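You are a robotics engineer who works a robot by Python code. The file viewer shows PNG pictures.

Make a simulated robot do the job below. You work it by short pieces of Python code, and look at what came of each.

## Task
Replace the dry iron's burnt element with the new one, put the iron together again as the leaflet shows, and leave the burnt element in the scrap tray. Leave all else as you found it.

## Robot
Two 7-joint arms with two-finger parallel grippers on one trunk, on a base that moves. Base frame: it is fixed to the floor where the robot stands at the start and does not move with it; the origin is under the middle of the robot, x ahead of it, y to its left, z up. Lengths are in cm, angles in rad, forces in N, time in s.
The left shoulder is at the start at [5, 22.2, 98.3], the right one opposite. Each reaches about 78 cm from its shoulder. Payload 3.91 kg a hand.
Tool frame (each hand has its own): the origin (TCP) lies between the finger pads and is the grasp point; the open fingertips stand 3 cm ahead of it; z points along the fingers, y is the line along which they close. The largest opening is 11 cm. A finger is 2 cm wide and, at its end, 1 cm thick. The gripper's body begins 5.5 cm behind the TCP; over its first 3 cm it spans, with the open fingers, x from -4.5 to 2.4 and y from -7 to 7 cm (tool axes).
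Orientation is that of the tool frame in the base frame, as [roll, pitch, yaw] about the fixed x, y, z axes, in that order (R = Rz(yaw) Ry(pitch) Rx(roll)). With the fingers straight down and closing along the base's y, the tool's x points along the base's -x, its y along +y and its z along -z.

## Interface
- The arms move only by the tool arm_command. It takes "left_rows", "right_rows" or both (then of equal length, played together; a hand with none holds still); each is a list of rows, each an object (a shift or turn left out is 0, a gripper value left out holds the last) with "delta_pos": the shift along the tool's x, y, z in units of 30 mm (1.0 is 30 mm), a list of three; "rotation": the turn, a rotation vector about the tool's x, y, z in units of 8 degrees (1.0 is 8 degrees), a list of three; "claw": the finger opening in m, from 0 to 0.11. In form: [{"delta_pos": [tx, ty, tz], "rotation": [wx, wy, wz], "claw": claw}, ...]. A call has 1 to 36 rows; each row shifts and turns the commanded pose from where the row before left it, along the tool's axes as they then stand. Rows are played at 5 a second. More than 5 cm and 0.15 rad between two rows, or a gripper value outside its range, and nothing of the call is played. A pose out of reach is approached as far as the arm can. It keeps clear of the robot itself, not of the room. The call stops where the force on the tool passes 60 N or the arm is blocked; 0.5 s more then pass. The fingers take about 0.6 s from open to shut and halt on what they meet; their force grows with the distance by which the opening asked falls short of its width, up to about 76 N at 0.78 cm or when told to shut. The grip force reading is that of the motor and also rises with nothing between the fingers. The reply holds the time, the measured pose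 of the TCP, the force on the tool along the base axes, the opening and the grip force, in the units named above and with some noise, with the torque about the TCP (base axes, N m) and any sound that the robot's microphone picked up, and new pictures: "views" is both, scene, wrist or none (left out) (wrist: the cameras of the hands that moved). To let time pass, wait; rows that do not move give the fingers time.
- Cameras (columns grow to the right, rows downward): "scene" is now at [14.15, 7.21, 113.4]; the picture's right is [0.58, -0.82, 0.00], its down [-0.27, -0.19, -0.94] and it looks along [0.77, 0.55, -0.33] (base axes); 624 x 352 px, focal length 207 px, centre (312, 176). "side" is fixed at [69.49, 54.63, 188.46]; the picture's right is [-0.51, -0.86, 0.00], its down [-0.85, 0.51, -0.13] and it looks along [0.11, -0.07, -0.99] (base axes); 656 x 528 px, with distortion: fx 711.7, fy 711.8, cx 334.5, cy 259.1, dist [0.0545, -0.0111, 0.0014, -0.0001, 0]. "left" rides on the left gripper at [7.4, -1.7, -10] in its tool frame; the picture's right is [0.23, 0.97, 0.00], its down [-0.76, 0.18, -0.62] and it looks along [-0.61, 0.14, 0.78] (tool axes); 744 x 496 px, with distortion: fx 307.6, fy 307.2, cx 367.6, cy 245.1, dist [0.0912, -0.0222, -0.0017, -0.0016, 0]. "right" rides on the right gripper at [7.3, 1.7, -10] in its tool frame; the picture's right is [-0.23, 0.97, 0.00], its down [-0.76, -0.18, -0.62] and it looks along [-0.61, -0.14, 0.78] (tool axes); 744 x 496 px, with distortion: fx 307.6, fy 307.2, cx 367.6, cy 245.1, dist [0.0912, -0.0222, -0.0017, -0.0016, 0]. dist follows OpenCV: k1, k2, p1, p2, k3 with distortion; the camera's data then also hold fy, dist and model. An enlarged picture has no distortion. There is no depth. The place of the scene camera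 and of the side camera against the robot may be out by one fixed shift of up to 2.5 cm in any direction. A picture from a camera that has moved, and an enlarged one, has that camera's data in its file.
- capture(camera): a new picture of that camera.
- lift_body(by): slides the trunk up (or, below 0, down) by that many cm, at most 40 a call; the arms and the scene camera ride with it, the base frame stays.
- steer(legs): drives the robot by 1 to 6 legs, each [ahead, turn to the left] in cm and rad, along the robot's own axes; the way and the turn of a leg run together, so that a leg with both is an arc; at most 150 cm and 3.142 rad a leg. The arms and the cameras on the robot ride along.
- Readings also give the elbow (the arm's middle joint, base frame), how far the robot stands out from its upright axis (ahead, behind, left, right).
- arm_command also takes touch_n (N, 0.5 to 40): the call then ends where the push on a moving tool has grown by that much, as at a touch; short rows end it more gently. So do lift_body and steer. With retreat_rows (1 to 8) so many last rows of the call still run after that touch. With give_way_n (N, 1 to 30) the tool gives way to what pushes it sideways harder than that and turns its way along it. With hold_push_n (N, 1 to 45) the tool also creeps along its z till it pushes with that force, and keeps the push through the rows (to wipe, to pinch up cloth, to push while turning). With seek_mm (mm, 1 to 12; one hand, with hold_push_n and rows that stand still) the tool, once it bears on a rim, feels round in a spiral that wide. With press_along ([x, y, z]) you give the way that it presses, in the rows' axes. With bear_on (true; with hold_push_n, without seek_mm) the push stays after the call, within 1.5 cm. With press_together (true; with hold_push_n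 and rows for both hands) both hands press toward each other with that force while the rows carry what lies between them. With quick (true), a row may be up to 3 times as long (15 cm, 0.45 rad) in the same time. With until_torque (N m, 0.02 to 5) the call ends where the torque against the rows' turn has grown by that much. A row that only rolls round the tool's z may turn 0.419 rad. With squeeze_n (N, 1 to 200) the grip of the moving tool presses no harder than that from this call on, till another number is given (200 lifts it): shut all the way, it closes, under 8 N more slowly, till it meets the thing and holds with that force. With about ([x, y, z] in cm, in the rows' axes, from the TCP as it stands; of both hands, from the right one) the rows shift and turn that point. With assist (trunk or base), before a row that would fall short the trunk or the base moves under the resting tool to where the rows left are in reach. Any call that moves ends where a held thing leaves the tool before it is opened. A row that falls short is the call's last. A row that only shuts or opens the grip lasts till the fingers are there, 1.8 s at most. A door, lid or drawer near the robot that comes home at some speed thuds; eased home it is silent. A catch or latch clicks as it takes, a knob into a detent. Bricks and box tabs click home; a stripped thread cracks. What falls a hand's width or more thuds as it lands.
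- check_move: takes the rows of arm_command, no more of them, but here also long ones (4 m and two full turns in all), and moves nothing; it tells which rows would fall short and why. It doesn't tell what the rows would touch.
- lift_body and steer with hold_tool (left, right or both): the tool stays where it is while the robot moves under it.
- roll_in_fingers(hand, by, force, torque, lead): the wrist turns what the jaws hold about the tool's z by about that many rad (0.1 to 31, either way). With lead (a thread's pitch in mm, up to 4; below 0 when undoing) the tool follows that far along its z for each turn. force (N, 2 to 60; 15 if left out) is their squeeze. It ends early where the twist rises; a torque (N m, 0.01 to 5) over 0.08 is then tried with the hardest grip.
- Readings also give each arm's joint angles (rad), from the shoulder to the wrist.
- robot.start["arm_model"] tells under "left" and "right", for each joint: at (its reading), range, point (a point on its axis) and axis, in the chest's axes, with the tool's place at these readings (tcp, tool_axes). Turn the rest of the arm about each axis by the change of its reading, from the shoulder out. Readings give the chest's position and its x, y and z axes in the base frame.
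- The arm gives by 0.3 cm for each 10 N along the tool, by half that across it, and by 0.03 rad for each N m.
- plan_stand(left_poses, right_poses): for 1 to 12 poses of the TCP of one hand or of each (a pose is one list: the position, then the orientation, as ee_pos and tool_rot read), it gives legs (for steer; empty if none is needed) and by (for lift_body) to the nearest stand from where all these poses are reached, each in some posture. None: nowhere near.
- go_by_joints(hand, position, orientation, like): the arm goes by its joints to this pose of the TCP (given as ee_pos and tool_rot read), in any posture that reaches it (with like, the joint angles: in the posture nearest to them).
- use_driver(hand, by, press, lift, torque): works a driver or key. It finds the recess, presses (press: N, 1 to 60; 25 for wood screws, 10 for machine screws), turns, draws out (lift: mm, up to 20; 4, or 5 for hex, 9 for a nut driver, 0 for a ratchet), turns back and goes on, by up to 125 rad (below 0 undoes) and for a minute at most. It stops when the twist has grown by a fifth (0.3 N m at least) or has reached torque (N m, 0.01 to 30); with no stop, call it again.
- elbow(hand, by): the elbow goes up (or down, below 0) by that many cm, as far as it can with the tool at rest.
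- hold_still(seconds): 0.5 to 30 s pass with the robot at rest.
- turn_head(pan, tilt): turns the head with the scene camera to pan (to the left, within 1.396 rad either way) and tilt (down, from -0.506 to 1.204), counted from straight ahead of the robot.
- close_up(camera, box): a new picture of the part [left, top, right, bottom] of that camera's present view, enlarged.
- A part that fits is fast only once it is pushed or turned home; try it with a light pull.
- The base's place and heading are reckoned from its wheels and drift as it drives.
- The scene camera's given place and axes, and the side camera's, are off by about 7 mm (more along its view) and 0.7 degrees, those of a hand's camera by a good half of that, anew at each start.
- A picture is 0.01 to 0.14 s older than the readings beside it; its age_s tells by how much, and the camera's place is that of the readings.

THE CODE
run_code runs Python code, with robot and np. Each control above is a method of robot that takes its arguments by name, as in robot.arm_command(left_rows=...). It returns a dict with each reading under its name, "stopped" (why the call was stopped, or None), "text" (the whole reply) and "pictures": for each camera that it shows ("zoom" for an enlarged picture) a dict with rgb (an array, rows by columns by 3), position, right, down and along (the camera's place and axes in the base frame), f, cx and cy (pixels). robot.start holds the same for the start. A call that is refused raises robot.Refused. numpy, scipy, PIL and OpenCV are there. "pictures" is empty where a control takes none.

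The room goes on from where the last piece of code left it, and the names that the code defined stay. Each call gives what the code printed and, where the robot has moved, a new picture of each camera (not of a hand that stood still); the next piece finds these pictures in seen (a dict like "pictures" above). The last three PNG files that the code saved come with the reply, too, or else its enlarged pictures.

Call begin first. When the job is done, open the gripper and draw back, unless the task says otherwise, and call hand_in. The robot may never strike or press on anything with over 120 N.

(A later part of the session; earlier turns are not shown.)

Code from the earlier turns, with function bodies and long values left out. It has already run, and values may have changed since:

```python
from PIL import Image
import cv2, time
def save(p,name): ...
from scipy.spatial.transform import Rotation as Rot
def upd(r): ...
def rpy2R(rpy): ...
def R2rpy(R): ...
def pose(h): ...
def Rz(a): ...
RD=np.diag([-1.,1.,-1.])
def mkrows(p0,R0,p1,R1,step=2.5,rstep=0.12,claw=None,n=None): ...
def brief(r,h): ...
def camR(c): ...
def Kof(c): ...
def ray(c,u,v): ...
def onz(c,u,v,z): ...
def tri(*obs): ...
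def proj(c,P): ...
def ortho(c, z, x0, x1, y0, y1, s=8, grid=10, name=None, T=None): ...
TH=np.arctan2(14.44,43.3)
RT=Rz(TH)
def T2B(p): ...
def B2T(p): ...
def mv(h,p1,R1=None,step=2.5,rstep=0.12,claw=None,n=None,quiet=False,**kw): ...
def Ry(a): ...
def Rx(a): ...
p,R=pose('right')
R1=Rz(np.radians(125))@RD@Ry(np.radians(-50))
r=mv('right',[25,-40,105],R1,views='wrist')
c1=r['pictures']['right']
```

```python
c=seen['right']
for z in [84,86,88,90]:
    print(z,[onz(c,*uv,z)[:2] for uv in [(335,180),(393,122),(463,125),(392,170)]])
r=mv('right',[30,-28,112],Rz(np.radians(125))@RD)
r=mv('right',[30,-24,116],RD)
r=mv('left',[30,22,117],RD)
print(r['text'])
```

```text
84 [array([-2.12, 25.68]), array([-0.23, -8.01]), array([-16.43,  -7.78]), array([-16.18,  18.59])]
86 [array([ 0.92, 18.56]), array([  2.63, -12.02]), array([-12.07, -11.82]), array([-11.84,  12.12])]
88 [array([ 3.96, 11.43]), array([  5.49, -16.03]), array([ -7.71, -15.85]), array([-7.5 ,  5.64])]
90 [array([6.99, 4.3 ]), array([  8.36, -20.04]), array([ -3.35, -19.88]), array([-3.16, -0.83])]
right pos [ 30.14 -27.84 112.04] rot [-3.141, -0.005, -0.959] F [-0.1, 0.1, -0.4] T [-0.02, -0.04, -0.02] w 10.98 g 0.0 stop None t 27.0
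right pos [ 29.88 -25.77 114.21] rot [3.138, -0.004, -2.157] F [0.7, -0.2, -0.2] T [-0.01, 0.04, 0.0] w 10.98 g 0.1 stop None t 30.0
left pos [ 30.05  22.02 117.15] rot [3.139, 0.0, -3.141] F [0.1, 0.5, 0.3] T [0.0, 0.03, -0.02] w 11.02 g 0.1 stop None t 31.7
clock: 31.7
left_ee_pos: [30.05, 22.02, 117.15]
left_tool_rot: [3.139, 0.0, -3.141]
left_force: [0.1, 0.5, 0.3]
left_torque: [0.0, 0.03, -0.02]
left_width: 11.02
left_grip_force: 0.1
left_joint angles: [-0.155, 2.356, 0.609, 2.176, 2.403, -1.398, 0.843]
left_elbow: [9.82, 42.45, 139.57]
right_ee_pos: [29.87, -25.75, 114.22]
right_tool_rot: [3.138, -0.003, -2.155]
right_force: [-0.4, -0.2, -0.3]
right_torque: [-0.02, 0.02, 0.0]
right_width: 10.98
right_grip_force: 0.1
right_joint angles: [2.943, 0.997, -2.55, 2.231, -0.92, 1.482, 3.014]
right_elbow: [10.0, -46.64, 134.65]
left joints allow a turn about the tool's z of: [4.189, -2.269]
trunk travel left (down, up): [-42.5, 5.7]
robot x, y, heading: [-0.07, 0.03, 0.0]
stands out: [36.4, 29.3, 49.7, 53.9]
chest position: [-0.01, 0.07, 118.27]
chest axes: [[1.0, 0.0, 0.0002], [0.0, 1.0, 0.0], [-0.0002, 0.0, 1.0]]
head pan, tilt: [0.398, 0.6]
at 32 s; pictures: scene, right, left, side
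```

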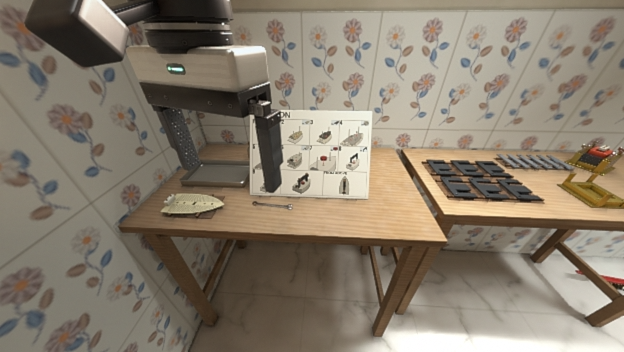

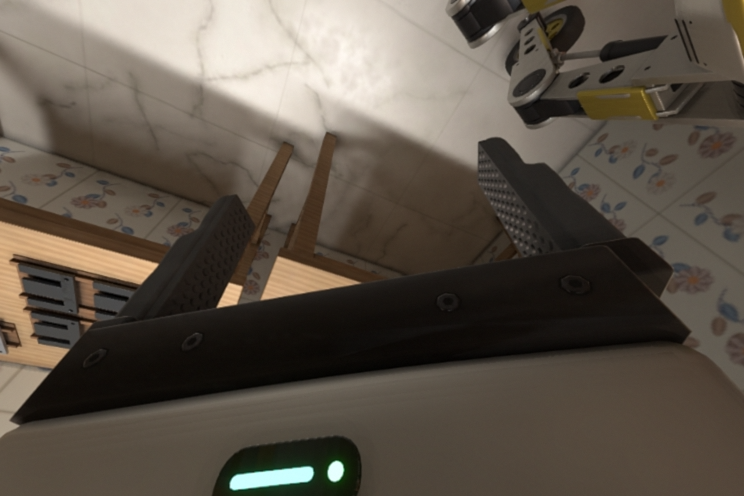

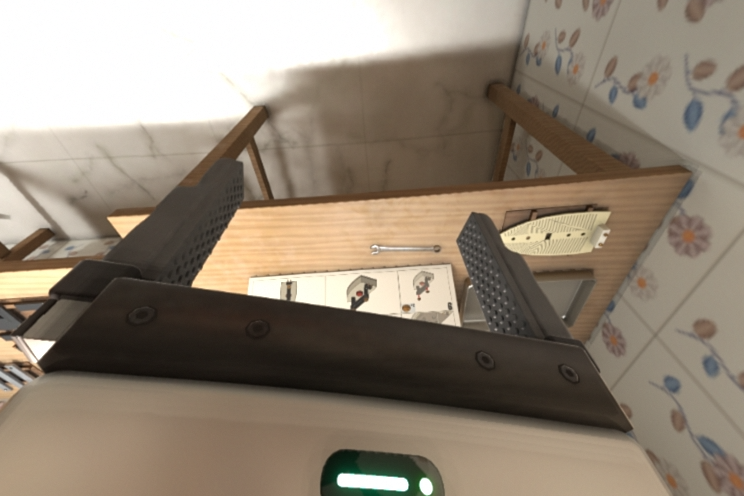

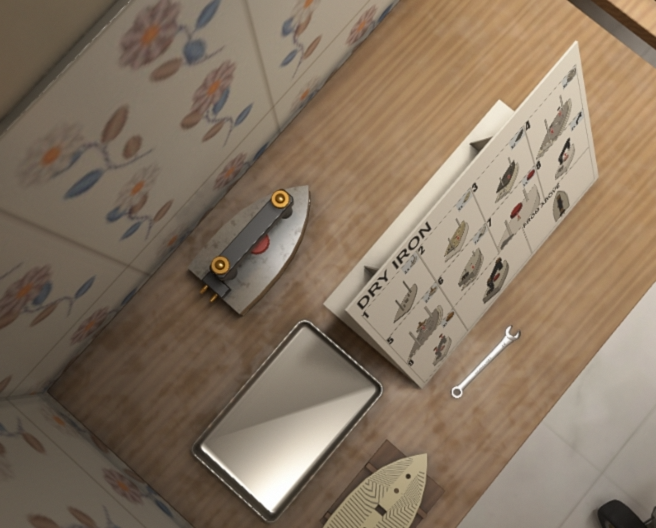

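```python
def spin(h,a,rs=0.35,claw=None,**kw):
    # about tool z
    n=max(1,int(np.ceil(abs(a)/rs)))
    row={'rotation':[0,0,float(np.degrees(a/n)/8)]}
    if claw is not None: row['claw']=claw
    r=upd(robot.arm_command(**{h+'_rows':[row]*n},**kw));return r
r=spin('right',-np.radians(304));brief(r,'right');print(r['right_joint angles'])
r=mv('right',[28,-26,116],RD);print(r['right_joint angles'])
r=upd(robot.steer(legs=[[0,TH+0.05],[27,0],[0,-0.05]]));print(r['text'])
```

```text
right pos [ 29.88 -25.99 114.32] rot [-3.14, -0.007, -3.134] F [-0.5, 0.9, 0.4] T [0.02, -0.01, 0.0] w 10.98 g 0.0 stop None t 35.3
[2.25, 1.208, -1.728, 2.229, -1.077, 1.801, -2.087]
right pos [ 28.01 -25.96 115.92] rot [3.135, 0.009, -3.136] F [0.0, -0.3, 0.0] T [0.02, -0.01, -0.05] w 10.98 g 0.1 stop None t 36.1
[2.297, 1.234, -1.679, 2.262, -1.009, 1.843, -2.051]
clock: 39.7
left_ee_pos: [46.75, 40.53, 117.11]
left_tool_rot: [3.141, 0.0, -2.817]
left_force: [-0.2, -0.1, -0.3]
left_torque: [0.0, 0.02, 0.0]
left_width: 11.02
left_grip_force: 0.1
left_joint angles: [-0.154, 2.351, 0.606, 2.178, 2.402, -1.398, 0.841]
left_elbow: [20.84, 53.55, 139.42]
right_ee_pos: [60.14, -5.65, 115.88]
right_tool_rot: [3.134, 0.003, -2.811]
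right_force: [0.3, -0.8, 0.4]
right_torque: [-0.02, -0.02, -0.01]
right_width: 10.98
right_grip_force: 0.1
right_joint angles: [2.293, 1.232, -1.679, 2.258, -1.009, 1.843, -2.053]
right_elbow: [54.33, -32.46, 126.15]
trunk travel left (down, up): [-42.5, 5.7]
robot x, y, heading: [25.25, 10.11, 0.324]
stands out: [34.8, 29.3, 49.8, 55.8]
chest position: [25.33, 9.94, 118.35]
chest axes: [[0.9477, 0.3193, -0.0001], [-0.3193, 0.9477, -0.0003], [-0.0001, 0.0003, 1.0]]
head pan, tilt: [0.398, 0.6]
at 40 s; pictures: scene, right, left, side
```

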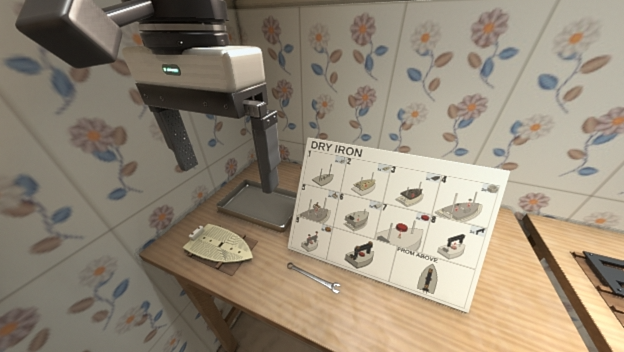

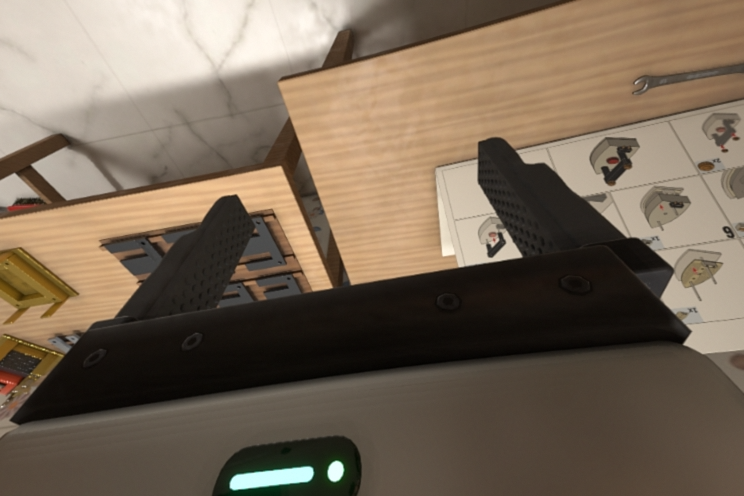

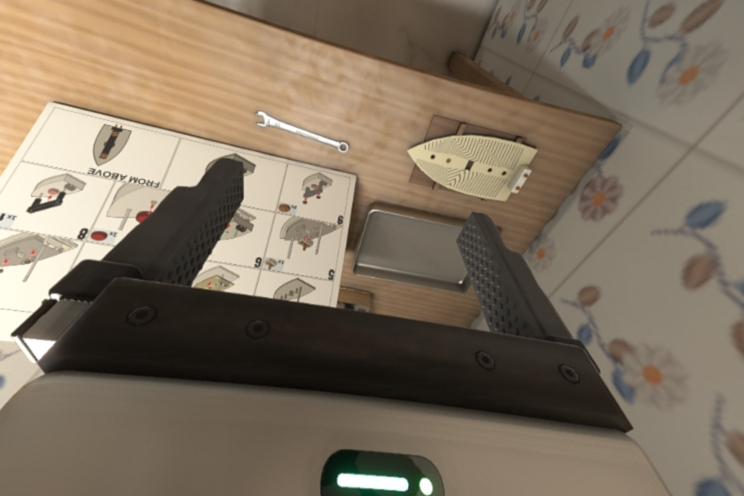

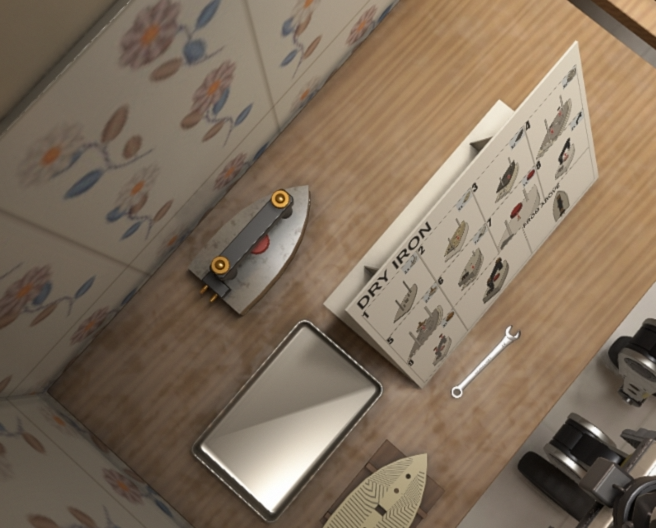

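```python
def poseT(h):
    p,R=pose(h); return B2T(p), RT.T@R
def Rt(yaw=0,pitch=0,roll=0):
    # table frame; yaw deg about up; pitch>0 tips the fingers away from the camera side (forward at yaw 0)
    return Rz(np.radians(yaw))@RD@Ry(np.radians(-pitch))@Rx(np.radians(roll))
def briefT(r,h):
    p,R=poseT(h)
    yaw=np.degrees(np.arctan2(-R[0,1],R[1,1]))
    print(h[0],'p',p,'yaw %.1f'%yaw,'z',np.round(R[:,2],3).tolist(),'F',B2T(r[h+'_force']).round(1),'T',B2T(r[h+'_torque']),'w',r[h+'_width'],'g',r[h+'_grip_force'],'el',B2T(r[h+'_elbow']).round(0),'stop',r['stopped'],'t',r['clock'])
    for l in r['text'].split('\n'):
        k=l.split(':')[0]
        if not any(k.startswith(a) for a in ['clock','left_','right_','trunk travel','robot x','stands out','chest ','head pan','left joints','right joints']): print('   >>',l)
def mvT(h,p1,R1=None,quiet=False,**kw):
    r=mv(h,T2B(p1),None if R1 is None else RT@R1,quiet=True,**kw)
    if not quiet: briefT(r,h)
    return r
def chk(h,p1,R1):
    p,R=pose(h); rows=mkrows(p,R,T2B(p1),RT@R1)
    if len(rows)>36: rows=mkrows(p,R,T2B(p1),RT@R1,n=36)
    return robot.check_move(**{h+'_rows':rows})['text']
def camT(c):
    c=dict(c)
    for k in ['position','right','down','along']: c[k]=B2T(c[k])
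    return c
print(repr(seen['left']['position'].tolist()),seen['left']['along'].tolist())
CAL={'left':[],'right':[]}
def grab(h):
    r=upd(robot.hold_still(seconds=0.5))
    c=robot.capture(camera=h)['pictures'][h]
    CAL[h].append((camT(c),poseT(h)))
print(poseT('left')[0],poseT('right')[0])
r=mvT('left',[52,28,117],Rt(0))
for p,R in [([60,-8,108],Rt(0,25)),([62,-18,106],Rt(40,20)),([66,-22,104],Rt(70,10)),([62,-2,102],Rt(0,0)),([58,0,100],Rt(10,40)),([62,6,104],Rt(-35,15)),([66,-8,110],Rt(0,5,15)),([62,-8,104],Rt(20,20,-20))]:
    t=chk('right',p,R)
    if 'every row' not in t: print(t);continue
    mvT('right',p,R);grab('right')
def sheet(ims,name,cols=3,s=0.5):
    ims=[cv2.resize(i,None,fx=s,fy=s,interpolation=cv2.INTER_AREA) for i in ims]
    H=max(i.shape[0] for i in ims);W=max(i.shape[1] for i in ims)
    rows=(len(ims)+cols-1)//cols
    o=np.zeros((rows*H,cols*W,3),np.uint8)
    for k,i in enumerate(ims): o[k//cols*H:k//cols*H+i.shape[0],k%cols*W:k%cols*W+i.shape[1]]=i
    Image.fromarray(o).save(name)
sheet([c['rgb'] for c,_ in CAL['right']],'a.png')
```

```text
[40.29, 36.47, 126.96] [0.5299, 0.3262, -0.7828]
[ 57.17  23.66 117.11] [ 55.26 -24.39 115.88]
l p [ 51.93  28.06 116.9 ] yaw 0.2 z [0.002, -0.002, -1.0] F [-0.  -0.6  0.7] T [0.02 0.   0.01] w 11.02 g 0.0 el [ 32.  49. 134.] stop None t 40.7
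r p [ 59.98  -7.94 108.09] yaw -0.0 z [0.421, 0.002, -0.907] F [-0.1  0.7 -0.4] T [-0.    0.02 -0.03] w 10.98 g 0.1 el [ 54. -36. 132.] stop None t 42.7
r p [ 61.98 -18.13 105.95] yaw 40.0 z [0.261, 0.215, -0.941] F [ 0.   2.2 -0.9] T [ 0.01 -0.01  0.  ] w 10.98 g 0.1 el [ 44. -48. 124.] stop None t 44.8
right hand would fall short: row 3, 4, 5 (row 3: joint 7 at its end (1 is at the shoulder); short by 1.0 cm and 0.087 rad; another posture of the arm reaches the last pose; with assist the robot looks for a place from which the rows are in reach)
r p [ 62.15  -2.14 102.15] yaw -0.1 z [0.004, -0.006, -1.0] F [ 0.2 -0.7  0.7] T [-0.    0.02  0.02] w 10.98 g 0.1 el [ 59. -30. 128.] stop None t 47.2
r p [57.93  0.17 99.84] yaw 10.0 z [0.637, 0.115, -0.762] F [-0.5  0.6 -0.7] T [ 0.02 -0.02 -0.01] w 10.98 g 0.1 el [ 59. -22. 131.] stop None t 49.3
r p [ 61.99   5.92 104.25] yaw -35.3 z [0.209, -0.148, -0.967] F [ 1. -0.  1.] T [ 0.01 -0.01  0.01] w 10.98 g 0.0 el [ 60. -19. 129.] stop None t 51.8
r p [ 66.05  -7.9  110.08] yaw -1.3 z [0.082, -0.258, -0.963] F [ 0.5  0.3 -0.3] T [ 0.02 -0.03  0.  ] w 10.98 g 0.0 el [ 58. -31. 130.] stop None t 54.2
r p [ 62.09  -8.07 103.97] yaw 27.0 z [0.185, 0.431, -0.883] F [-0.8 -0.4  0.3] T [ 0.02  0.   -0.03] w 10.98 g 0.1 el [ 51. -44. 120.] stop None t 56.5
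at 57 s; pictures: scene, right, left, side, a.png
```

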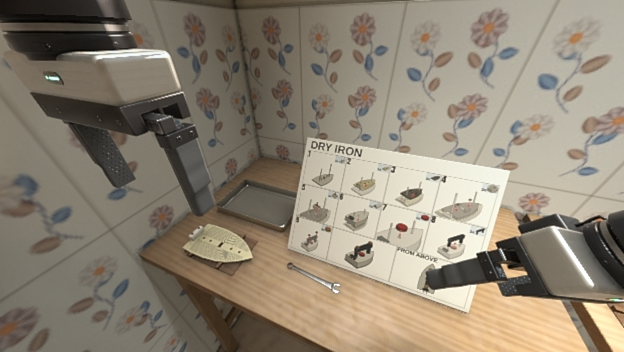

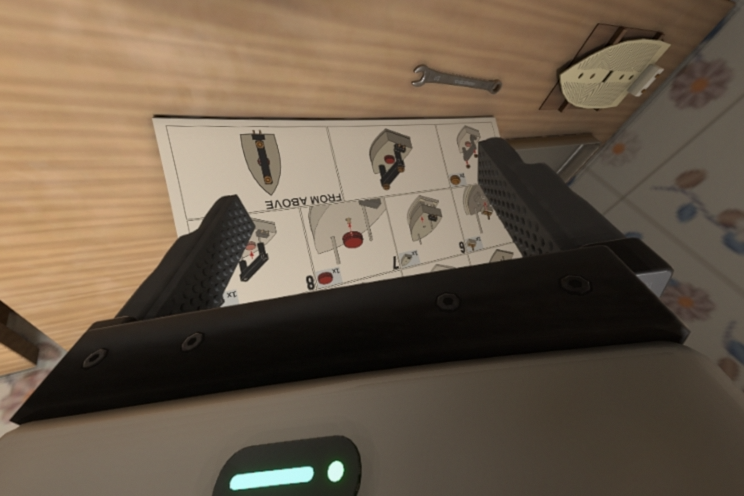

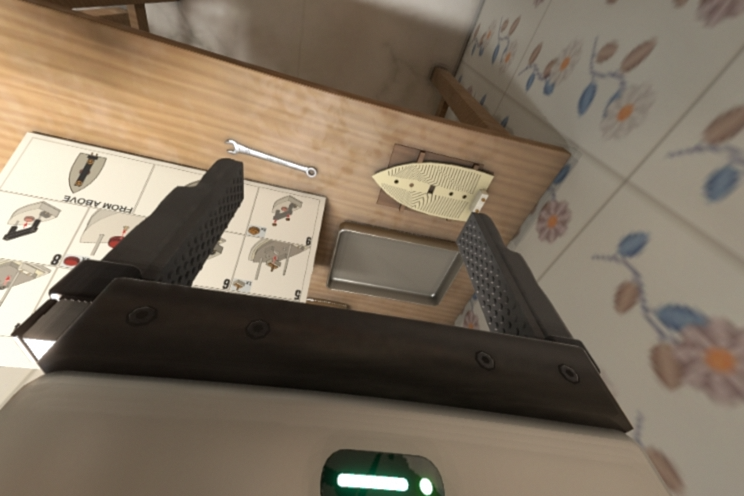

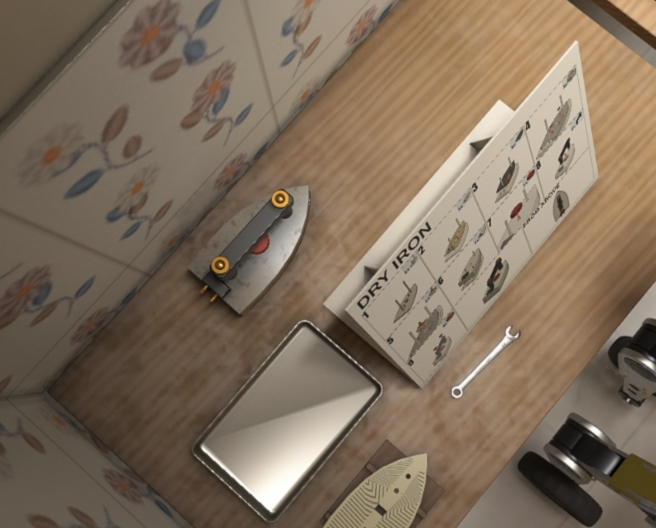

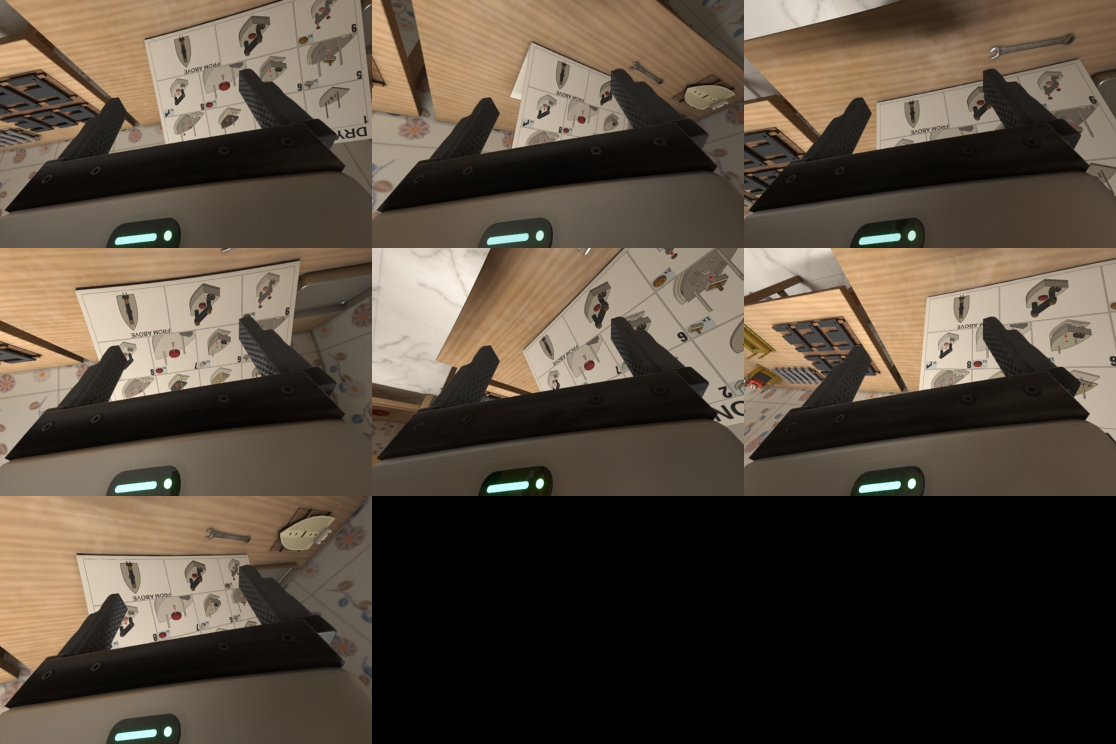

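```python
for p,R in [([62,4,108],Rt(-55,15)),([66,8,112],Rt(-90,0,-15)),([64,2,104],Rt(-60,5,-15))]:
    t=chk('right',p,R)
    if 'every row' not in t: print(t);continue
    mvT('right',p,R);grab('right')
mvT('right',[52,-26,114],Rt(0))
for p,R in [([60,20,110],Rt(0,25)),([62,22,106],Rt(-40,20)),([66,24,110],Rt(-75,10)),([62,12,102],Rt(0,0)),([58,10,100],Rt(-10,40)),([62,6,104],Rt(35,15)),([64,2,110],Rt(70,5,15)),([66,14,110],Rt(0,5,-15)),([62,16,104],Rt(-20,20,20))]:
    t=chk('left',p,R)
    if 'every row' not in t: print(t);continue
    mvT('left',p,R);grab('left')
mvT('left',[52,28,117],Rt(0))
sheet([c['rgb'] for c,_ in CAL['left']+CAL['right'][-3:]],'a.png')
r=upd(robot.turn_head(pan=0.0,tilt=0.7))
SC0=camT(r['pictures']['scene'])
z=robot.close_up(camera='scene',box=[160,60,480,260])['pictures']['zoom'];save(z,'b.png');SCZ=camT(z)
```

```text
r p [ 61.88   4.18 108.17] yaw -54.8 z [0.148, -0.216, -0.965] F [-0.2  0.8 -0.1] T [ 0.01 -0.   -0.02] w 10.98 g 0.0 el [ 60. -21. 129.] stop None t 59.9
r p [ 66.12   7.99 111.97] yaw -90.0 z [0.256, 0.004, -0.967] F [0.6 0.1 0.5] T [-0.    0.02  0.02] w 10.98 g 0.0 el [ 59. -21. 131.] stop None t 62.1
r p [ 63.94   2.18 103.8 ] yaw -58.9 z [0.27, 0.061, -0.961] F [-1.2  0.3 -0.1] T [0. 0. 0.] w 10.98 g 0.1 el [ 60. -28. 127.] stop None t 64.0
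r p [ 51.95 -26.15 114.24] yaw 0.1 z [0.001, -0.003, -1.0] F [ 0.  0. -1.] T [-0.03  0.02  0.  ] w 10.98 g 0.0 el [ 39. -50. 122.] stop None t 67.5
l p [ 60.03  19.82 110.09] yaw 0.1 z [0.42, 0.003, -0.908] F [-0.  -0.4 -0.4] T [0.   0.01 0.02] w 11.02 g 0.1 el [ 40.  43. 140.] stop None t 69.1
l p [ 62.16  22.17 105.83] yaw -40.0 z [0.265, -0.223, -0.938] F [ 0.8 -0.4 -0.5] T [-0.02  0.02 -0.01] w 11.02 g 0.1 el [ 41.  49. 132.] stop None t 71.1
l p [ 65.91  23.83 110.14] yaw -75.5 z [0.044, -0.164, -0.985] F [-0.4 -0.4 -0.5] T [ 0.02 -0.02  0.01] w 11.02 g 0.1 el [ 44.  46. 133.] stop None t 73.2
l p [ 61.91  12.17 102.08] yaw 0.4 z [0.001, 0.002, -1.0] F [ 0.5 -0.1 -1. ] T [ 0.03 -0.02  0.02] w 11.02 g 0.0 el [ 55.  39. 131.] stop None t 76.6
left hand would fall short: row 5, 6 (row 5: joint 1, 2, 4 at its end (1 is at the shoulder); short by 0.8 cm and 0.105 rad; the last pose is in reach with the trunk moved by -20.0 cm; with assist the robot looks for a place from which the rows are in reach)
left hand would fall short: row 2, 3, 4, 5, 6 (row 2: joint 1, 2 at its end (1 is at the shoulder); short by 1.1 cm and 0.105 rad; another posture of the arm reaches the last pose; with assist the robot looks for a place from which the rows are in reach)
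left hand would fall short: row 3, 4, 5, 6, 7, 8, 9, 10, 11 (row 3: joint 1, 2 at its end (1 is at the shoulder); short by 0.6 cm and 0.052 rad; another posture of the arm reaches the last pose; with assist the robot looks for a place from which the rows are in reach)
left hand would fall short: row 3, 4 (row 3: joint 1, 2 at its end (1 is at the shoulder); short by 1.9 cm and 0.07 rad; another posture of the arm reaches the last pose; with assist the robot looks for a place from which the rows are in reach)
l p [ 62.16  16.03 103.87] yaw -27.6 z [0.187, -0.433, -0.882] F [ 0.2 -0.5 -0.7] T [-0.04  0.01 -0.04] w 11.02 g 0.0 el [ 45.  48. 128.] stop None t 78.7
l p [ 51.67  27.96 116.97] yaw 0.2 z [0.002, -0.003, -1.0] F [-0.3 -0.1 -1.1] T [-0.02 -0.02  0.  ] w 11.02 g 0.2 el [ 36.  51. 129.] stop None t 81.4
at 83 s; pictures: scene, right, side, a.png, b.png
```

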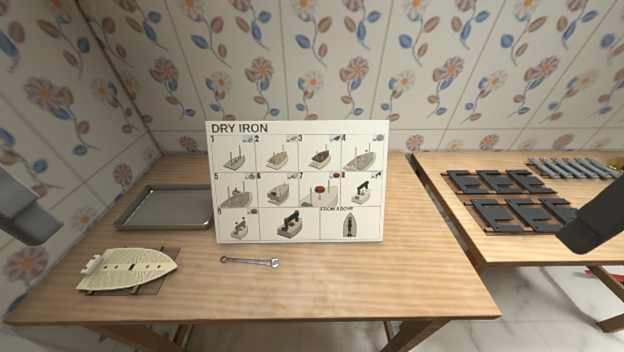

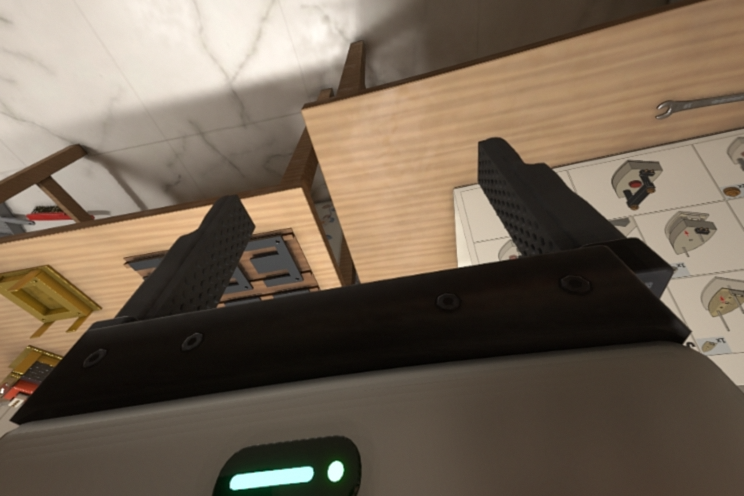

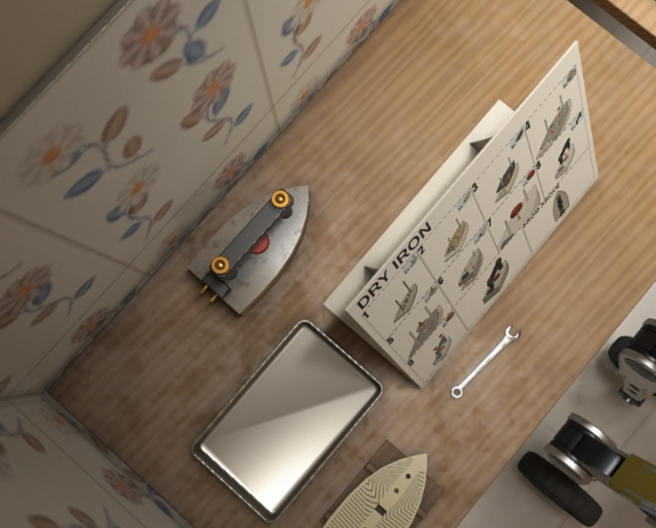

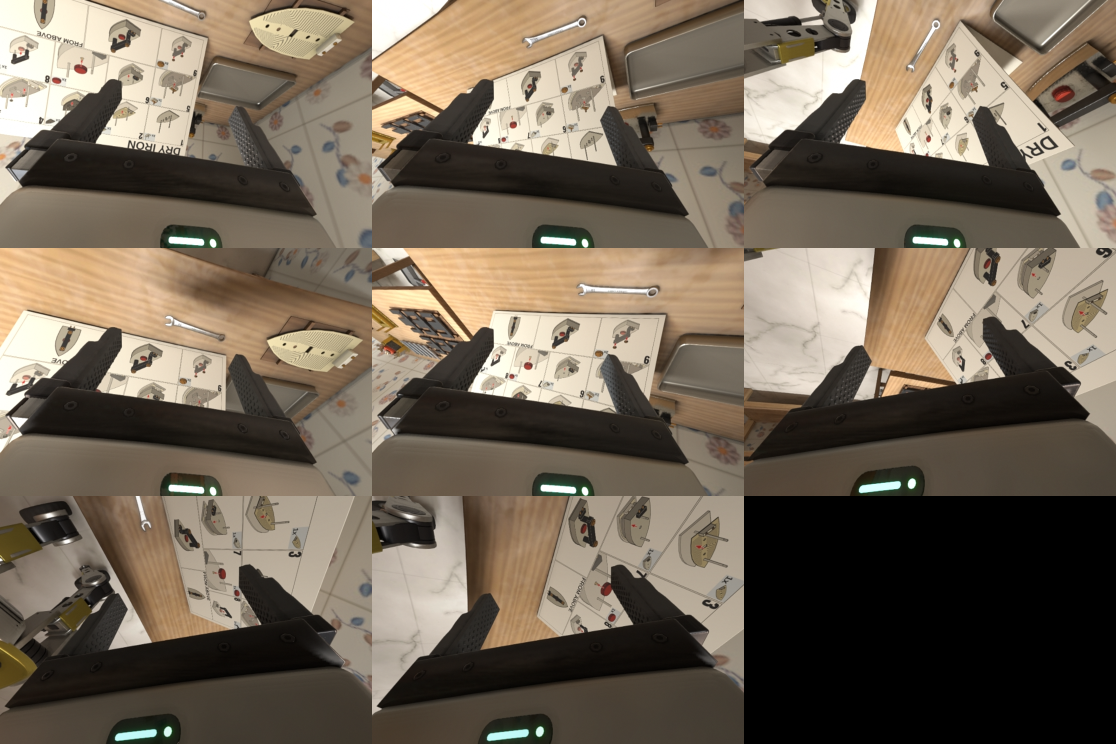

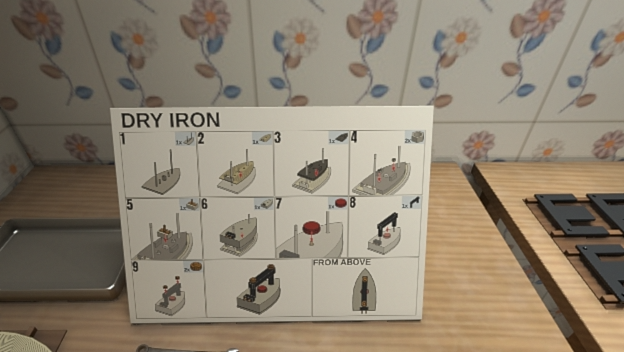

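```python
from scipy.optimize import least_squares
def projv(c,P):
    P=np.atleast_2d(np.asarray(P,float))
    q=(P-np.array(c['position']))@camR(c)
    xn=q[:,0]/q[:,2];yn=q[:,1]/q[:,2];d=c.get('dist',None)
    if d is not None:
        r2=xn*xn+yn*yn;k=1+d[0]*r2+d[1]*r2*r2+d[4]*r2**3
        xd=xn*k+2*d[2]*xn*yn+d[3]*(r2+2*xn*xn);yd=yn*k+d[2]*(r2+2*yn*yn)+2*d[3]*xn*yn
        bad=(r2>3)|(q[:,2]<=0)
    else: xd,yd=xn,yn;bad=q[:,2]<=0
    uv=np.stack([xd*c['f']+c['cx'],yd*c.get('fy',c['f'])+c['cy']],1)
    uv[bad]=-1000
    return uv
def rect(c,o,ex,ey,W,H,s):
    j,i=np.meshgrid(np.arange(int(W*s)),np.arange(int(H*s)))
    P=o+np.outer(j.ravel()/s,ex)+np.outer(i.ravel()/s,ey)
    uv=projv(c,P).astype(np.float32)
    return cv2.remap(c['rgb'],uv[:,0].reshape(i.shape),uv[:,1].reshape(i.shape),cv2.INTER_CUBIC)
TL=B2T([72.39,51.45,108.79]);TR=B2T([86.1,12.32,109.11]);BL=B2T([58.72,46.37,83.03]);BR=B2T([71.63,7.47,83.65])
print(TL,TR,BL,BR)
ex=(TR-TL+BR-BL);ex/=np.linalg.norm(ex);ey=(BL-TL+BR-TR);ey-=ex*(ex@ey);ey/=np.linalg.norm(ey)
LO=TL-2*ex-2*ey;s=20
SD0=camT(seen['side'])
views=[('right',c) for c,_ in CAL['right']]+[('left',c) for c,_ in CAL['left']]+[('scene',SCZ),('side',camT(robot.close_up(camera="side", box=[320,30,620,400])['pictures']['zoom']))]
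rs=[rect(c,LO,ex,ey,46,34,s) for _,c in views]
sheet(rs,'a.png',cols=4,s=0.3)
sift=cv2.SIFT_create(contrastThreshold=0.02)
KP=[sift.detectAndCompute(cv2.cvtColor(i,cv2.COLOR_RGB2GRAY),None) for i in rs]
bf=cv2.BFMatcher()
M=[]
for a in range(len(views)):
    for b in range(a+1,len(views)):
        m=[x for x,y in bf.knnMatch(KP[a][1],KP[b][1],k=2) if x.distance<0.75*y.distance]
        pa=np.array([KP[a][0][x.queryIdx].pt for x in m]);pb=np.array([KP[b][0][x.trainIdx].pt for x in m])
        if len(m)<10: continue
        ok=np.linalg.norm(pa-pb,axis=1)<60;pa=pa[ok];pb=pb[ok]
        if len(pa)<10: continue
        Hm,inl=cv2.findHomography(pa,pb,cv2.RANSAC,1.5)
        if Hm is None: continue
        inl=inl.ravel()>0
        if inl.sum()<12: continue
        f=lambda c,p: projv(c,LO+np.outer(p[:,0]/s,ex)+np.outer(p[:,1]/s,ey))
        M.append((a,b,f(views[a][1],pa[inl]),f(views[b][1],pb[inl])))
print(len(M),sum(len(m[2]) for m in M))
```

```text
[ 84.95  25.91 108.79] [ 85.58 -15.55 109.11] [70.37 25.41 83.03] [ 70.31 -15.57  83.65]
117 15765
at 83 s; pictures: a.png
```

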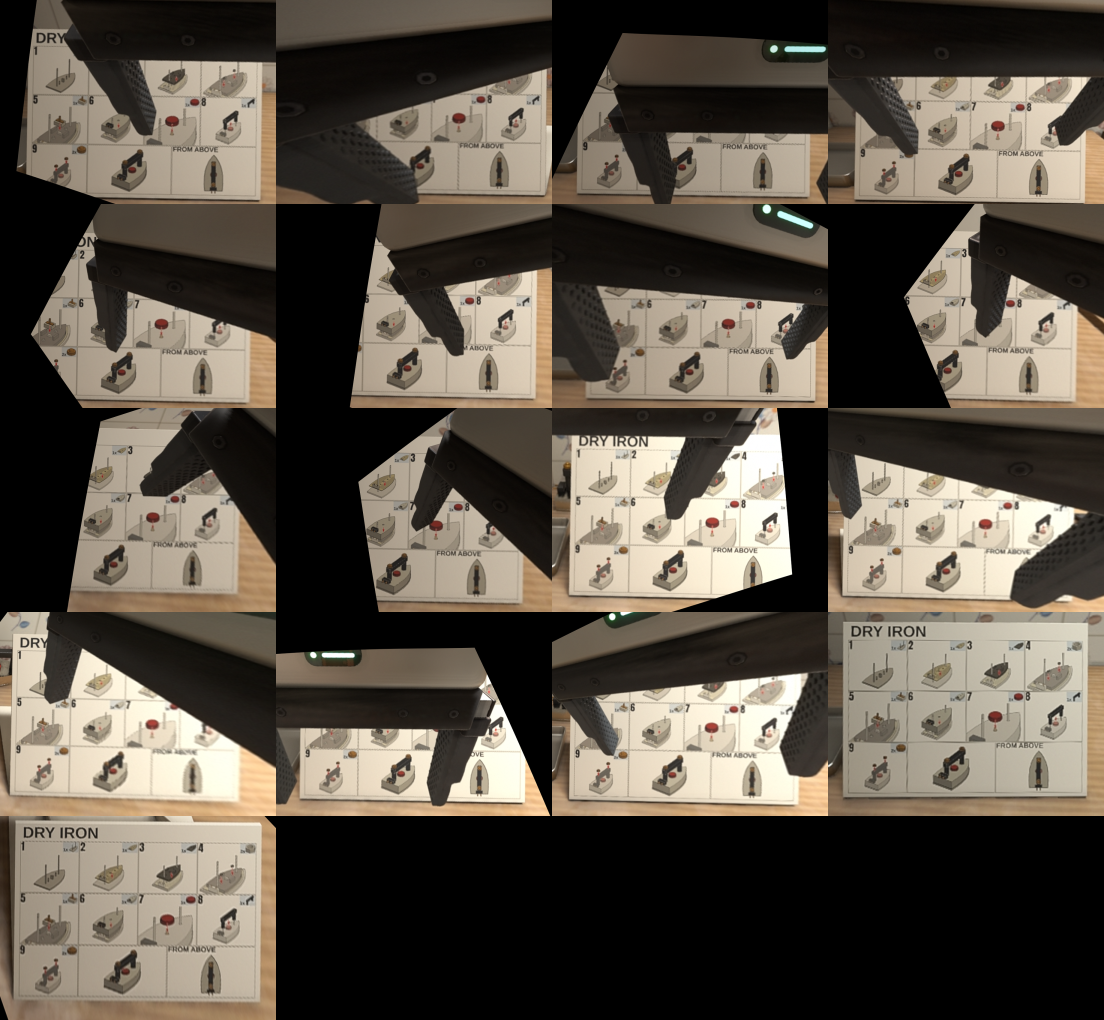

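```python
def corr(c,x):
    c=dict(c);R=camR(c)
    c['position']=np.array(c['position'])+R@x[:3]
    R2=R@Rot.from_rotvec(x[3:6]).as_matrix()
    c['right'],c['down'],c['along']=R2[:,0],R2[:,1],R2[:,2]
    return c
def normpts(c,uv):
    uv=np.asarray(uv,float)
    d=c.get('dist',None)
    if d is not None: n=cv2.undistortPointsIter(uv.reshape(-1,1,2),Kof(c),np.array(d,float),None,None,(3,30,1e-9))[:,0]
    else: n=(uv-[c['cx'],c['cy']])/[c['f'],c.get('fy',c['f'])]
    return np.c_[n,np.ones(len(n))]
rng=np.random.default_rng(0)
MN=[]
for a,b,ua,ub in M:
    k=rng.permutation(len(ua))[:50]
    MN.append((a,b,normpts(views[a][1],ua[k]),normpts(views[b][1],ub[k])))
idx={'right':0,'left':6,'scene':12,'side':18}
n0=np.cross(ex,ey)
def res(x,det=False):
    cs=[corr(c,x[idx[h]:idx[h]+6]) for h,c in views]
    n=n0+x[24]*ex+x[25]*ey;d0=n@TL+x[26]
    out=[];per={}
    for a,b,na,nb in MN:
        P=[]
        for c,nn in ((cs[a],na),(cs[b],nb)):
            w=nn@camR(c).T;t=(d0-n@c['position'])/(w@n);P.append(c['position']+w*t[:,None])
        e=(P[0]-P[1]);out.append(np.c_[e@ex,e@ey].ravel())
        per.setdefault(a,[]).append(np.c_[e@ex,e@ey].mean(0));per.setdefault(b,[]).append(-np.c_[e@ex,e@ey].mean(0))
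    if det: return {k:np.mean(v,0) for k,v in per.items()}
    pr=np.r_[x[0:3]/0.4,x[3:6]/0.007,x[6:9]/0.4,x[9:12]/0.007,x[12:15]/2,x[15:18]/0.012,x[18:21]/2,x[21:24]/0.012]*0.15
    return np.r_[np.concatenate(out),pr]
sol=least_squares(res,np.zeros(27),loss='soft_l1',f_scale=0.08)
print(np.std(res(np.zeros(27))),np.std(sol.fun))
for h,i in idx.items(): print(h,sol.x[i:i+3],np.degrees(sol.x[i+3:i+6]))
print(sol.x[24:])
for k,v in sorted(res(sol.x,True).items()): print(k,views[k][0],np.round(v,3).tolist())
for h in ['right','left']:
    print(h,[ (R.T@(c['position']-p)).round(2).tolist() for c,(p,R) in CAL[h]])
```

```text
1.1654990942680625 0.08068281380772986
right [0.67 0.31 0.22] [-0.67  0.08  0.16]
left [ 0.6  -0.06 -0.46] [-0.18  0.01 -0.25]
scene [-1.03  1.41  1.68] [-0.09  1.12  0.77]
side [-1.43  0.05  2.03] [0.23 0.09 0.43]
[0.01 0.   2.76]
0 right [-0.016, 0.041]
1 right [-0.007, -0.045]
2 right [-0.034, -0.002]
3 right [-0.062, 0.079]
4 right [0.018, 0.006]
5 right [-0.024, -0.039]
6 right [-0.002, -0.099]
7 right [0.075, 0.086]
8 right [-0.086, -0.077]
9 right [0.039, 0.016]
10 left [-0.056, 0.025]
11 left [0.138, -0.035]
12 left [-0.032, -0.032]
13 left [0.014, -0.015]
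14 left [0.004, 0.039]
15 scene [-0.002, 0.001]
16 side [-0.002, 0.002]
right [[7.48, 1.82, -10.04], [7.28, 1.87, -10.13], [7.41, 1.83, -9.94], [7.32, 1.8, -10.09], [7.4, 1.81, -10.08], [7.44, 1.89, -10.08], [7.29, 1.83, -10.07], [7.53, 1.55, -10.07], [7.6, 1.62, -10.1], [7.41, 1.69, -10.08]]
left [[7.36, -1.86, -9.92], [7.28, -2.04, -9.89], [7.43, -1.68, -9.9], [7.35, -1.76, -9.98], [7.47, -1.87, -9.97]]
at 83 s; pictures: none, as the robot has not moved
```

```python
for i in range(6):
    r=upd(robot.hold_still(seconds=0.5))
    q=robot.capture(camera='right');c=q['pictures']['right']
    print(r['clock'],r['right_ee_pos'],r['right_tool_rot'],c['position'].tolist(),c['along'].tolist(),r['chest position'],r['right_joint angles'])
print(q['text'],q.keys())
for h in ['right','left']:
    for c,(p,R) in CAL[h]: print(h,np.round(R.T@c['along'],4).tolist(),np.round(R.T@c['right'],4).tolist())
```

```text
83.1 [57.57, -8.24, 114.26] [-3.136, 0.002, -2.82] [49.93, -8.97, 124.12] [0.6225, 0.0544, -0.7807] [25.44, 9.93, 118.4] [2.061, 1.368, -1.408, 2.391, -1.012, 1.922, -2.007]
83.7 [57.57, -8.24, 114.26] [-3.136, 0.002, -2.82] [49.93, -8.97, 124.12] [0.6225, 0.0544, -0.7808] [25.44, 9.93, 118.4] [2.061, 1.368, -1.408, 2.391, -1.012, 1.922, -2.007]
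84.2 [57.57, -8.24, 114.26] [-3.136, 0.002, -2.82] [49.93, -8.97, 124.12] [0.6225, 0.0544, -0.7808] [25.44, 9.93, 118.4] [2.061, 1.368, -1.408, 2.391, -1.012, 1.922, -2.007]
84.7 [57.57, -8.24, 114.26] [-3.136, 0.002, -2.82] [49.93, -8.97, 124.12] [0.6225, 0.0544, -0.7807] [25.44, 9.93, 118.4] [2.061, 1.368, -1.408, 2.391, -1.012, 1.922, -2.007]
85.2 [57.57, -8.24, 114.26] [-3.136, 0.002, -2.82] [49.93, -8.97, 124.12] [0.6225, 0.0544, -0.7807] [25.44, 9.93, 118.4] [2.061, 1.368, -1.408, 2.391, -1.012, 1.922, -2.007]
85.7 [57.57, -8.24, 114.26] [-3.136, 0.002, -2.82] [49.93, -8.97, 124.12] [0.6225, 0.0544, -0.7807] [25.44, 9.93, 118.4] [2.061, 1.368, -1.408, 2.391, -1.012, 1.922, -2.007]
taken dict_keys(['stopped', 'text', 'taken', 'pictures'])
right [-0.6071, -0.1404, 0.7821] [-0.2259, 0.9742, -0.0005]
right [-0.6067, -0.1417, 0.7823] [-0.2285, 0.9736, -0.001]
right [-0.6069, -0.1392, 0.7825] [-0.2257, 0.9742, -0.0018]
right [-0.6083, -0.1413, 0.781] [-0.2276, 0.9738, -0.001]
right [-0.6072, -0.1425, 0.7817] [-0.2278, 0.9737, 0.0005]
right [-0.6075, -0.1421, 0.7815] [-0.2272, 0.9738, 0.0006]
right [-0.6064, -0.1411, 0.7825] [-0.2267, 0.9739, 0.0]
right [-0.6072, -0.1417, 0.7817] [-0.2299, 0.9733, -0.0022]
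right [-0.6062, -0.1419, 0.7826] [-0.2285, 0.9735, -0.0006]
right [-0.6077, -0.1392, 0.7818] [-0.2255, 0.9743, -0.0018]
left [-0.6051, 0.1462, 0.7826] [0.2302, 0.9732, -0.004]
left [-0.609, 0.141, 0.7805] [0.2267, 0.9739, 0.001]
left [-0.6056, 0.1421, 0.7829] [0.2289, 0.9734, 0.0004]
left [-0.6062, 0.1408, 0.7827] [0.2285, 0.9736, 0.0017]
left [-0.6085, 0.1415, 0.7809] [0.2274, 0.9738, 0.0007]
at 86 s; pictures: scene, side
```

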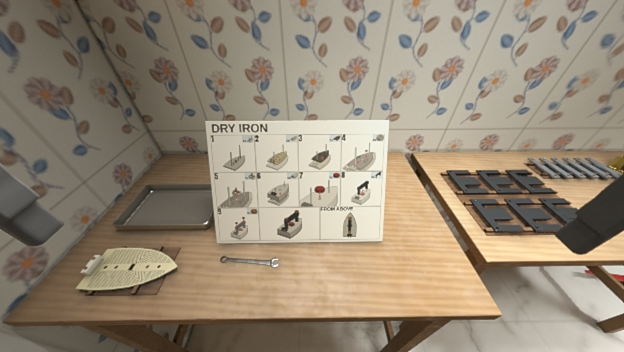

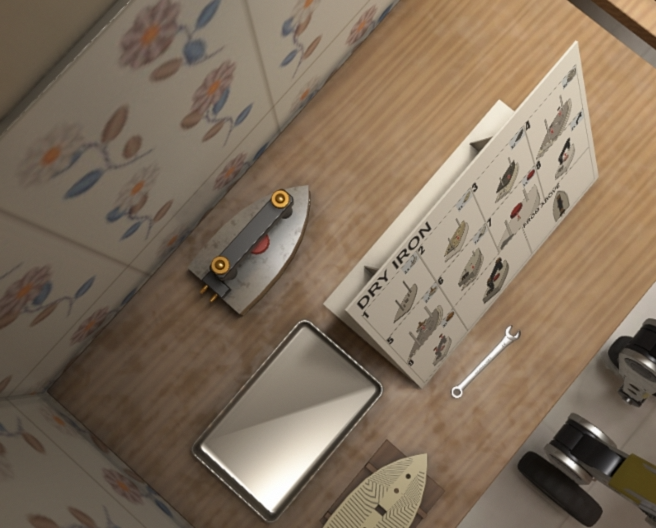

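```python
L=[]
for d in [0,0.1,0.1,0.1,0.1,0.1,-0.1,-0.1,-0.1,-0.1,-0.1,3,-3,3,-3,0,0]:
    r=upd(robot.arm_command(right_rows=[{'delta_pos':[0,d/3,0]}],views='wrist'))
    c=r['pictures']['right']
    L.append(c)
    print(d,B2T(r['right_ee_pos']),r['right_tool_rot'],B2T(c['position']),c['along'].tolist(),r['chest position'])
```

```text
0 [ 52.01 -26.03 114.27] [-3.136, 0.002, -2.82] [ 44.53 -24.31 124.12] [0.6225, 0.0544, -0.7807] [25.44, 9.93, 118.4]
0.1 [ 52.01 -26.03 114.26] [-3.136, 0.002, -2.82] [ 44.53 -24.31 124.12] [0.6225, 0.0545, -0.7807] [25.44, 9.93, 118.4]
0.1 [ 52.13 -26.04 114.26] [-3.136, 0.002, -2.82] [ 44.6  -24.14 124.27] [0.623, 0.0536, -0.7804] [25.45, 9.93, 118.4]
0.1 [ 51.99 -25.79 114.2 ] [-3.136, 0.002, -2.82] [ 44.73 -24.15 124.27] [0.6234, 0.0543, -0.78] [25.45, 9.93, 118.4]
0.1 [ 52.22 -25.61 114.18] [-3.136, 0.002, -2.82] [ 44.72 -23.84 124.25] [0.623, 0.0538, -0.7803] [25.45, 9.93, 118.4]
0.1 [ 52.16 -25.63 114.25] [-3.136, 0.002, -2.82] [ 44.84 -23.67 124.3 ] [0.6217, 0.052, -0.7815] [25.45, 9.93, 118.4]
-0.1 [ 52.01 -25.76 114.29] [-3.136, 0.002, -2.82] [ 44.71 -23.94 124.34] [0.623, 0.0533, -0.7804] [25.44, 9.93, 118.4]
-0.1 [ 52.16 -25.85 114.29] [-3.136, 0.002, -2.82] [ 44.62 -23.9  124.24] [0.624, 0.0544, -0.7795] [25.44, 9.92, 118.4]
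-0.1 [ 52.16 -25.88 114.18] [-3.136, 0.002, -2.82] [ 44.67 -24.06 124.37] [0.6237, 0.0539, -0.7798] [25.44, 9.92, 118.4]
-0.1 [ 52.19 -26.13 114.27] [-3.136, 0.002, -2.82] [ 44.63 -24.19 124.33] [0.6229, 0.0531, -0.7805] [25.44, 9.92, 118.4]
-0.1 [ 52.15 -26.08 114.29] [-3.136, 0.002, -2.82] [ 44.73 -24.3  124.35] [0.6229, 0.0532, -0.7805] [25.44, 9.92, 118.4]
3 [ 52.08 -23.25 114.18] [-3.134, 0.0, -2.821] [ 44.58 -21.29 124.29] [0.6243, 0.0505, -0.7796] [25.26, 9.95, 118.37]
-3 [ 52.41 -26.2  114.35] [-3.138, 0.001, -2.817] [ 44.83 -24.41 124.28] [0.6211, 0.0569, -0.7816] [25.28, 9.98, 118.38]
3 [ 52.27 -23.16 114.31] [-3.133, 0.001, -2.821] [ 44.81 -21.25 124.33] [0.6239, 0.0518, -0.7798] [25.27, 9.95, 118.38]
-3 [ 52.35 -26.17 114.3 ] [-3.138, 0.002, -2.819] [ 44.75 -24.31 124.29] [0.6234, 0.0549, -0.78] [25.28, 9.99, 118.38]
0 [ 52.34 -26.19 114.28] [-3.137, 0.002, -2.821] [ 44.87 -24.3  124.31] [0.6232, 0.055, -0.7802] [25.27, 9.94, 118.38]
0 [ 52.35 -26.16 114.28] [-3.137, 0.002, -2.821] [ 44.88 -24.25 124.32] [0.6232, 0.0545, -0.7802] [25.27, 9.97, 118.38]
at 93 s; pictures: scene, side
```

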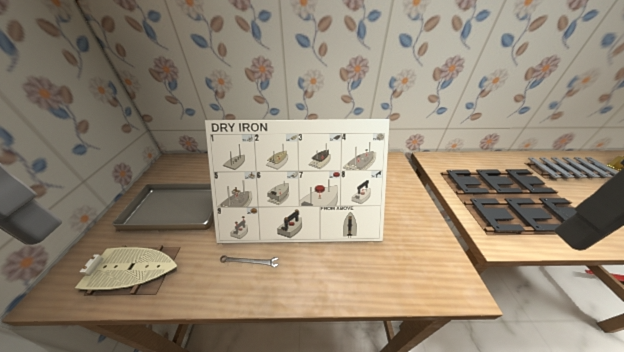

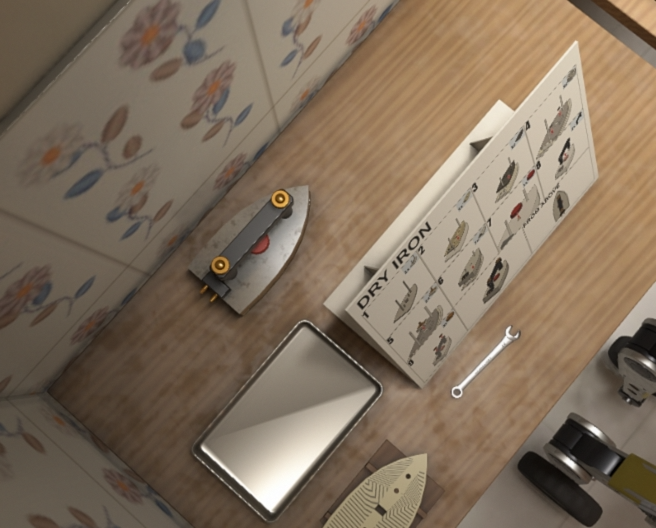

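```python
CX={h:sol.x[i:i+6].copy() for h,i in idx.items()}
def cc(c,h): return corr(camT(c),CX[h])
c0=cc(L[0],'right');g0=cv2.cvtColor(L[0]['rgb'],cv2.COLOR_RGB2GRAY)
mask=np.zeros_like(g0);cv2.fillPoly(mask,[np.array([[560,165],[743,135],[743,300],[680,270],[600,200]])],255);cv2.fillPoly(mask,[np.array([[640,90],[743,80],[743,125],[640,125]])],128);cv2.fillPoly(mask,[np.array([[0,260],[180,225],[90,320],[0,370]])],64)
pts=cv2.goodFeaturesToTrack(g0,200,0.02,5,mask=mask)
n=n0+sol.x[24]*ex+sol.x[25]*ey;d0=n@TL+sol.x[26]
LN,LD=n.copy(),d0
w=normpts(c0,pts[:,0])@camR(c0).T
isl=mask[pts[:,0,1].astype(int),pts[:,0,0].astype(int)]==255
t=np.where(isl,(d0-n@c0['position'])/(w@n),(81.2-c0['position'][2])/w[:,2]);P=c0['position']+w*t[:,None]
for c in L:
    g=cv2.cvtColor(c['rgb'],cv2.COLOR_RGB2GRAY)
    p1,st,_=cv2.calcOpticalFlowPyrLK(g0,g,pts,None,winSize=(15,15),maxLevel=3)
    f=lambda x:(projv(corr(c0,x),P)-p1[:,0]).ravel()
    so=least_squares(f,np.zeros(6),loss='soft_l1',f_scale=0.2)
    print(np.round(camR(c0)@so.x[:3],3).tolist(),np.round(camR(c0)@so.x[3:],4).tolist(),np.median(abs(so.fun)).round(2))
sd=cc(seen['side'],'side');sc=cc(seen['scene'],'scene')
print(sd['position'])
print('ring',tri((sc,223.5,259.5),(sd,457,392)),'leaf BL',tri((sc,218,243),(sd,422,387)),'BR',tri((sc,383,241),(sd,598,180)))
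print('ring',tri((corr(CAL['left'][4][0],CX['left']),563,87),(sd,457,392)))
```

```text
[0.006, -0.002, 0.005] [0.0, 0.0001, 0.0] 0.0
[0.021, -0.329, 0.166] [0.0031, 0.003, 0.0027] 0.86
[0.043, 0.07, -0.033] [0.0003, -0.0015, 0.0007] 0.15
[0.176, 0.195, 0.043] [0.0002, 0.0012, 0.0] 0.1
[0.113, 0.231, 0.027] [0.0011, 0.0002, 0.001] 0.36
[0.15, 0.228, 0.126] [0.0022, 0.0023, 0.0022] 0.56
[0.131, 0.307, 0.024] [0.0006, 0.0007, 0.001] 0.27
[0.189, -0.019, 0.175] [0.0027, 0.0036, 0.0027] 0.91
[0.239, -0.237, 0.307] [0.0037, 0.0066, 0.0035] 1.53
[0.085, -0.186, 0.098] [0.0023, 0.0013, 0.0021] 0.6
[0.112, -0.329, 0.131] [0.0026, 0.0023, 0.0026] 0.73
[-0.223, 1.847, 0.364] [0.0068, -0.0009, 0.008] 4.19
[0.185, -0.27, 0.028] [0.0035, -0.0007, 0.0019] 0.32
[0.27, 2.801, 0.048] [-0.0015, 0.0015, 0.0015] 0.3
[0.204, -0.129, 0.046] [0.0026, -0.0009, 0.0019] 0.26
[0.244, -0.282, 0.122] [0.0026, 0.0019, 0.0019] 0.52
[0.336, -0.104, 0.105] [0.0007, 0.0027, 0.0011] 0.34
[ 84.42  30.61 186.44]
ring (array([67.56, 22.75, 80.48]), [0.01, 0.01]) leaf BL (array([71.92, 25.48, 80.52]), [0.05, 0.05]) BR (array([ 71.33, -15.71,  81.06]), [0.26, 0.26])
ring (array([67.61, 22.89, 80.93]), [0.09, 0.09])
at 93 s; pictures: none, as the robot has not moved
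```

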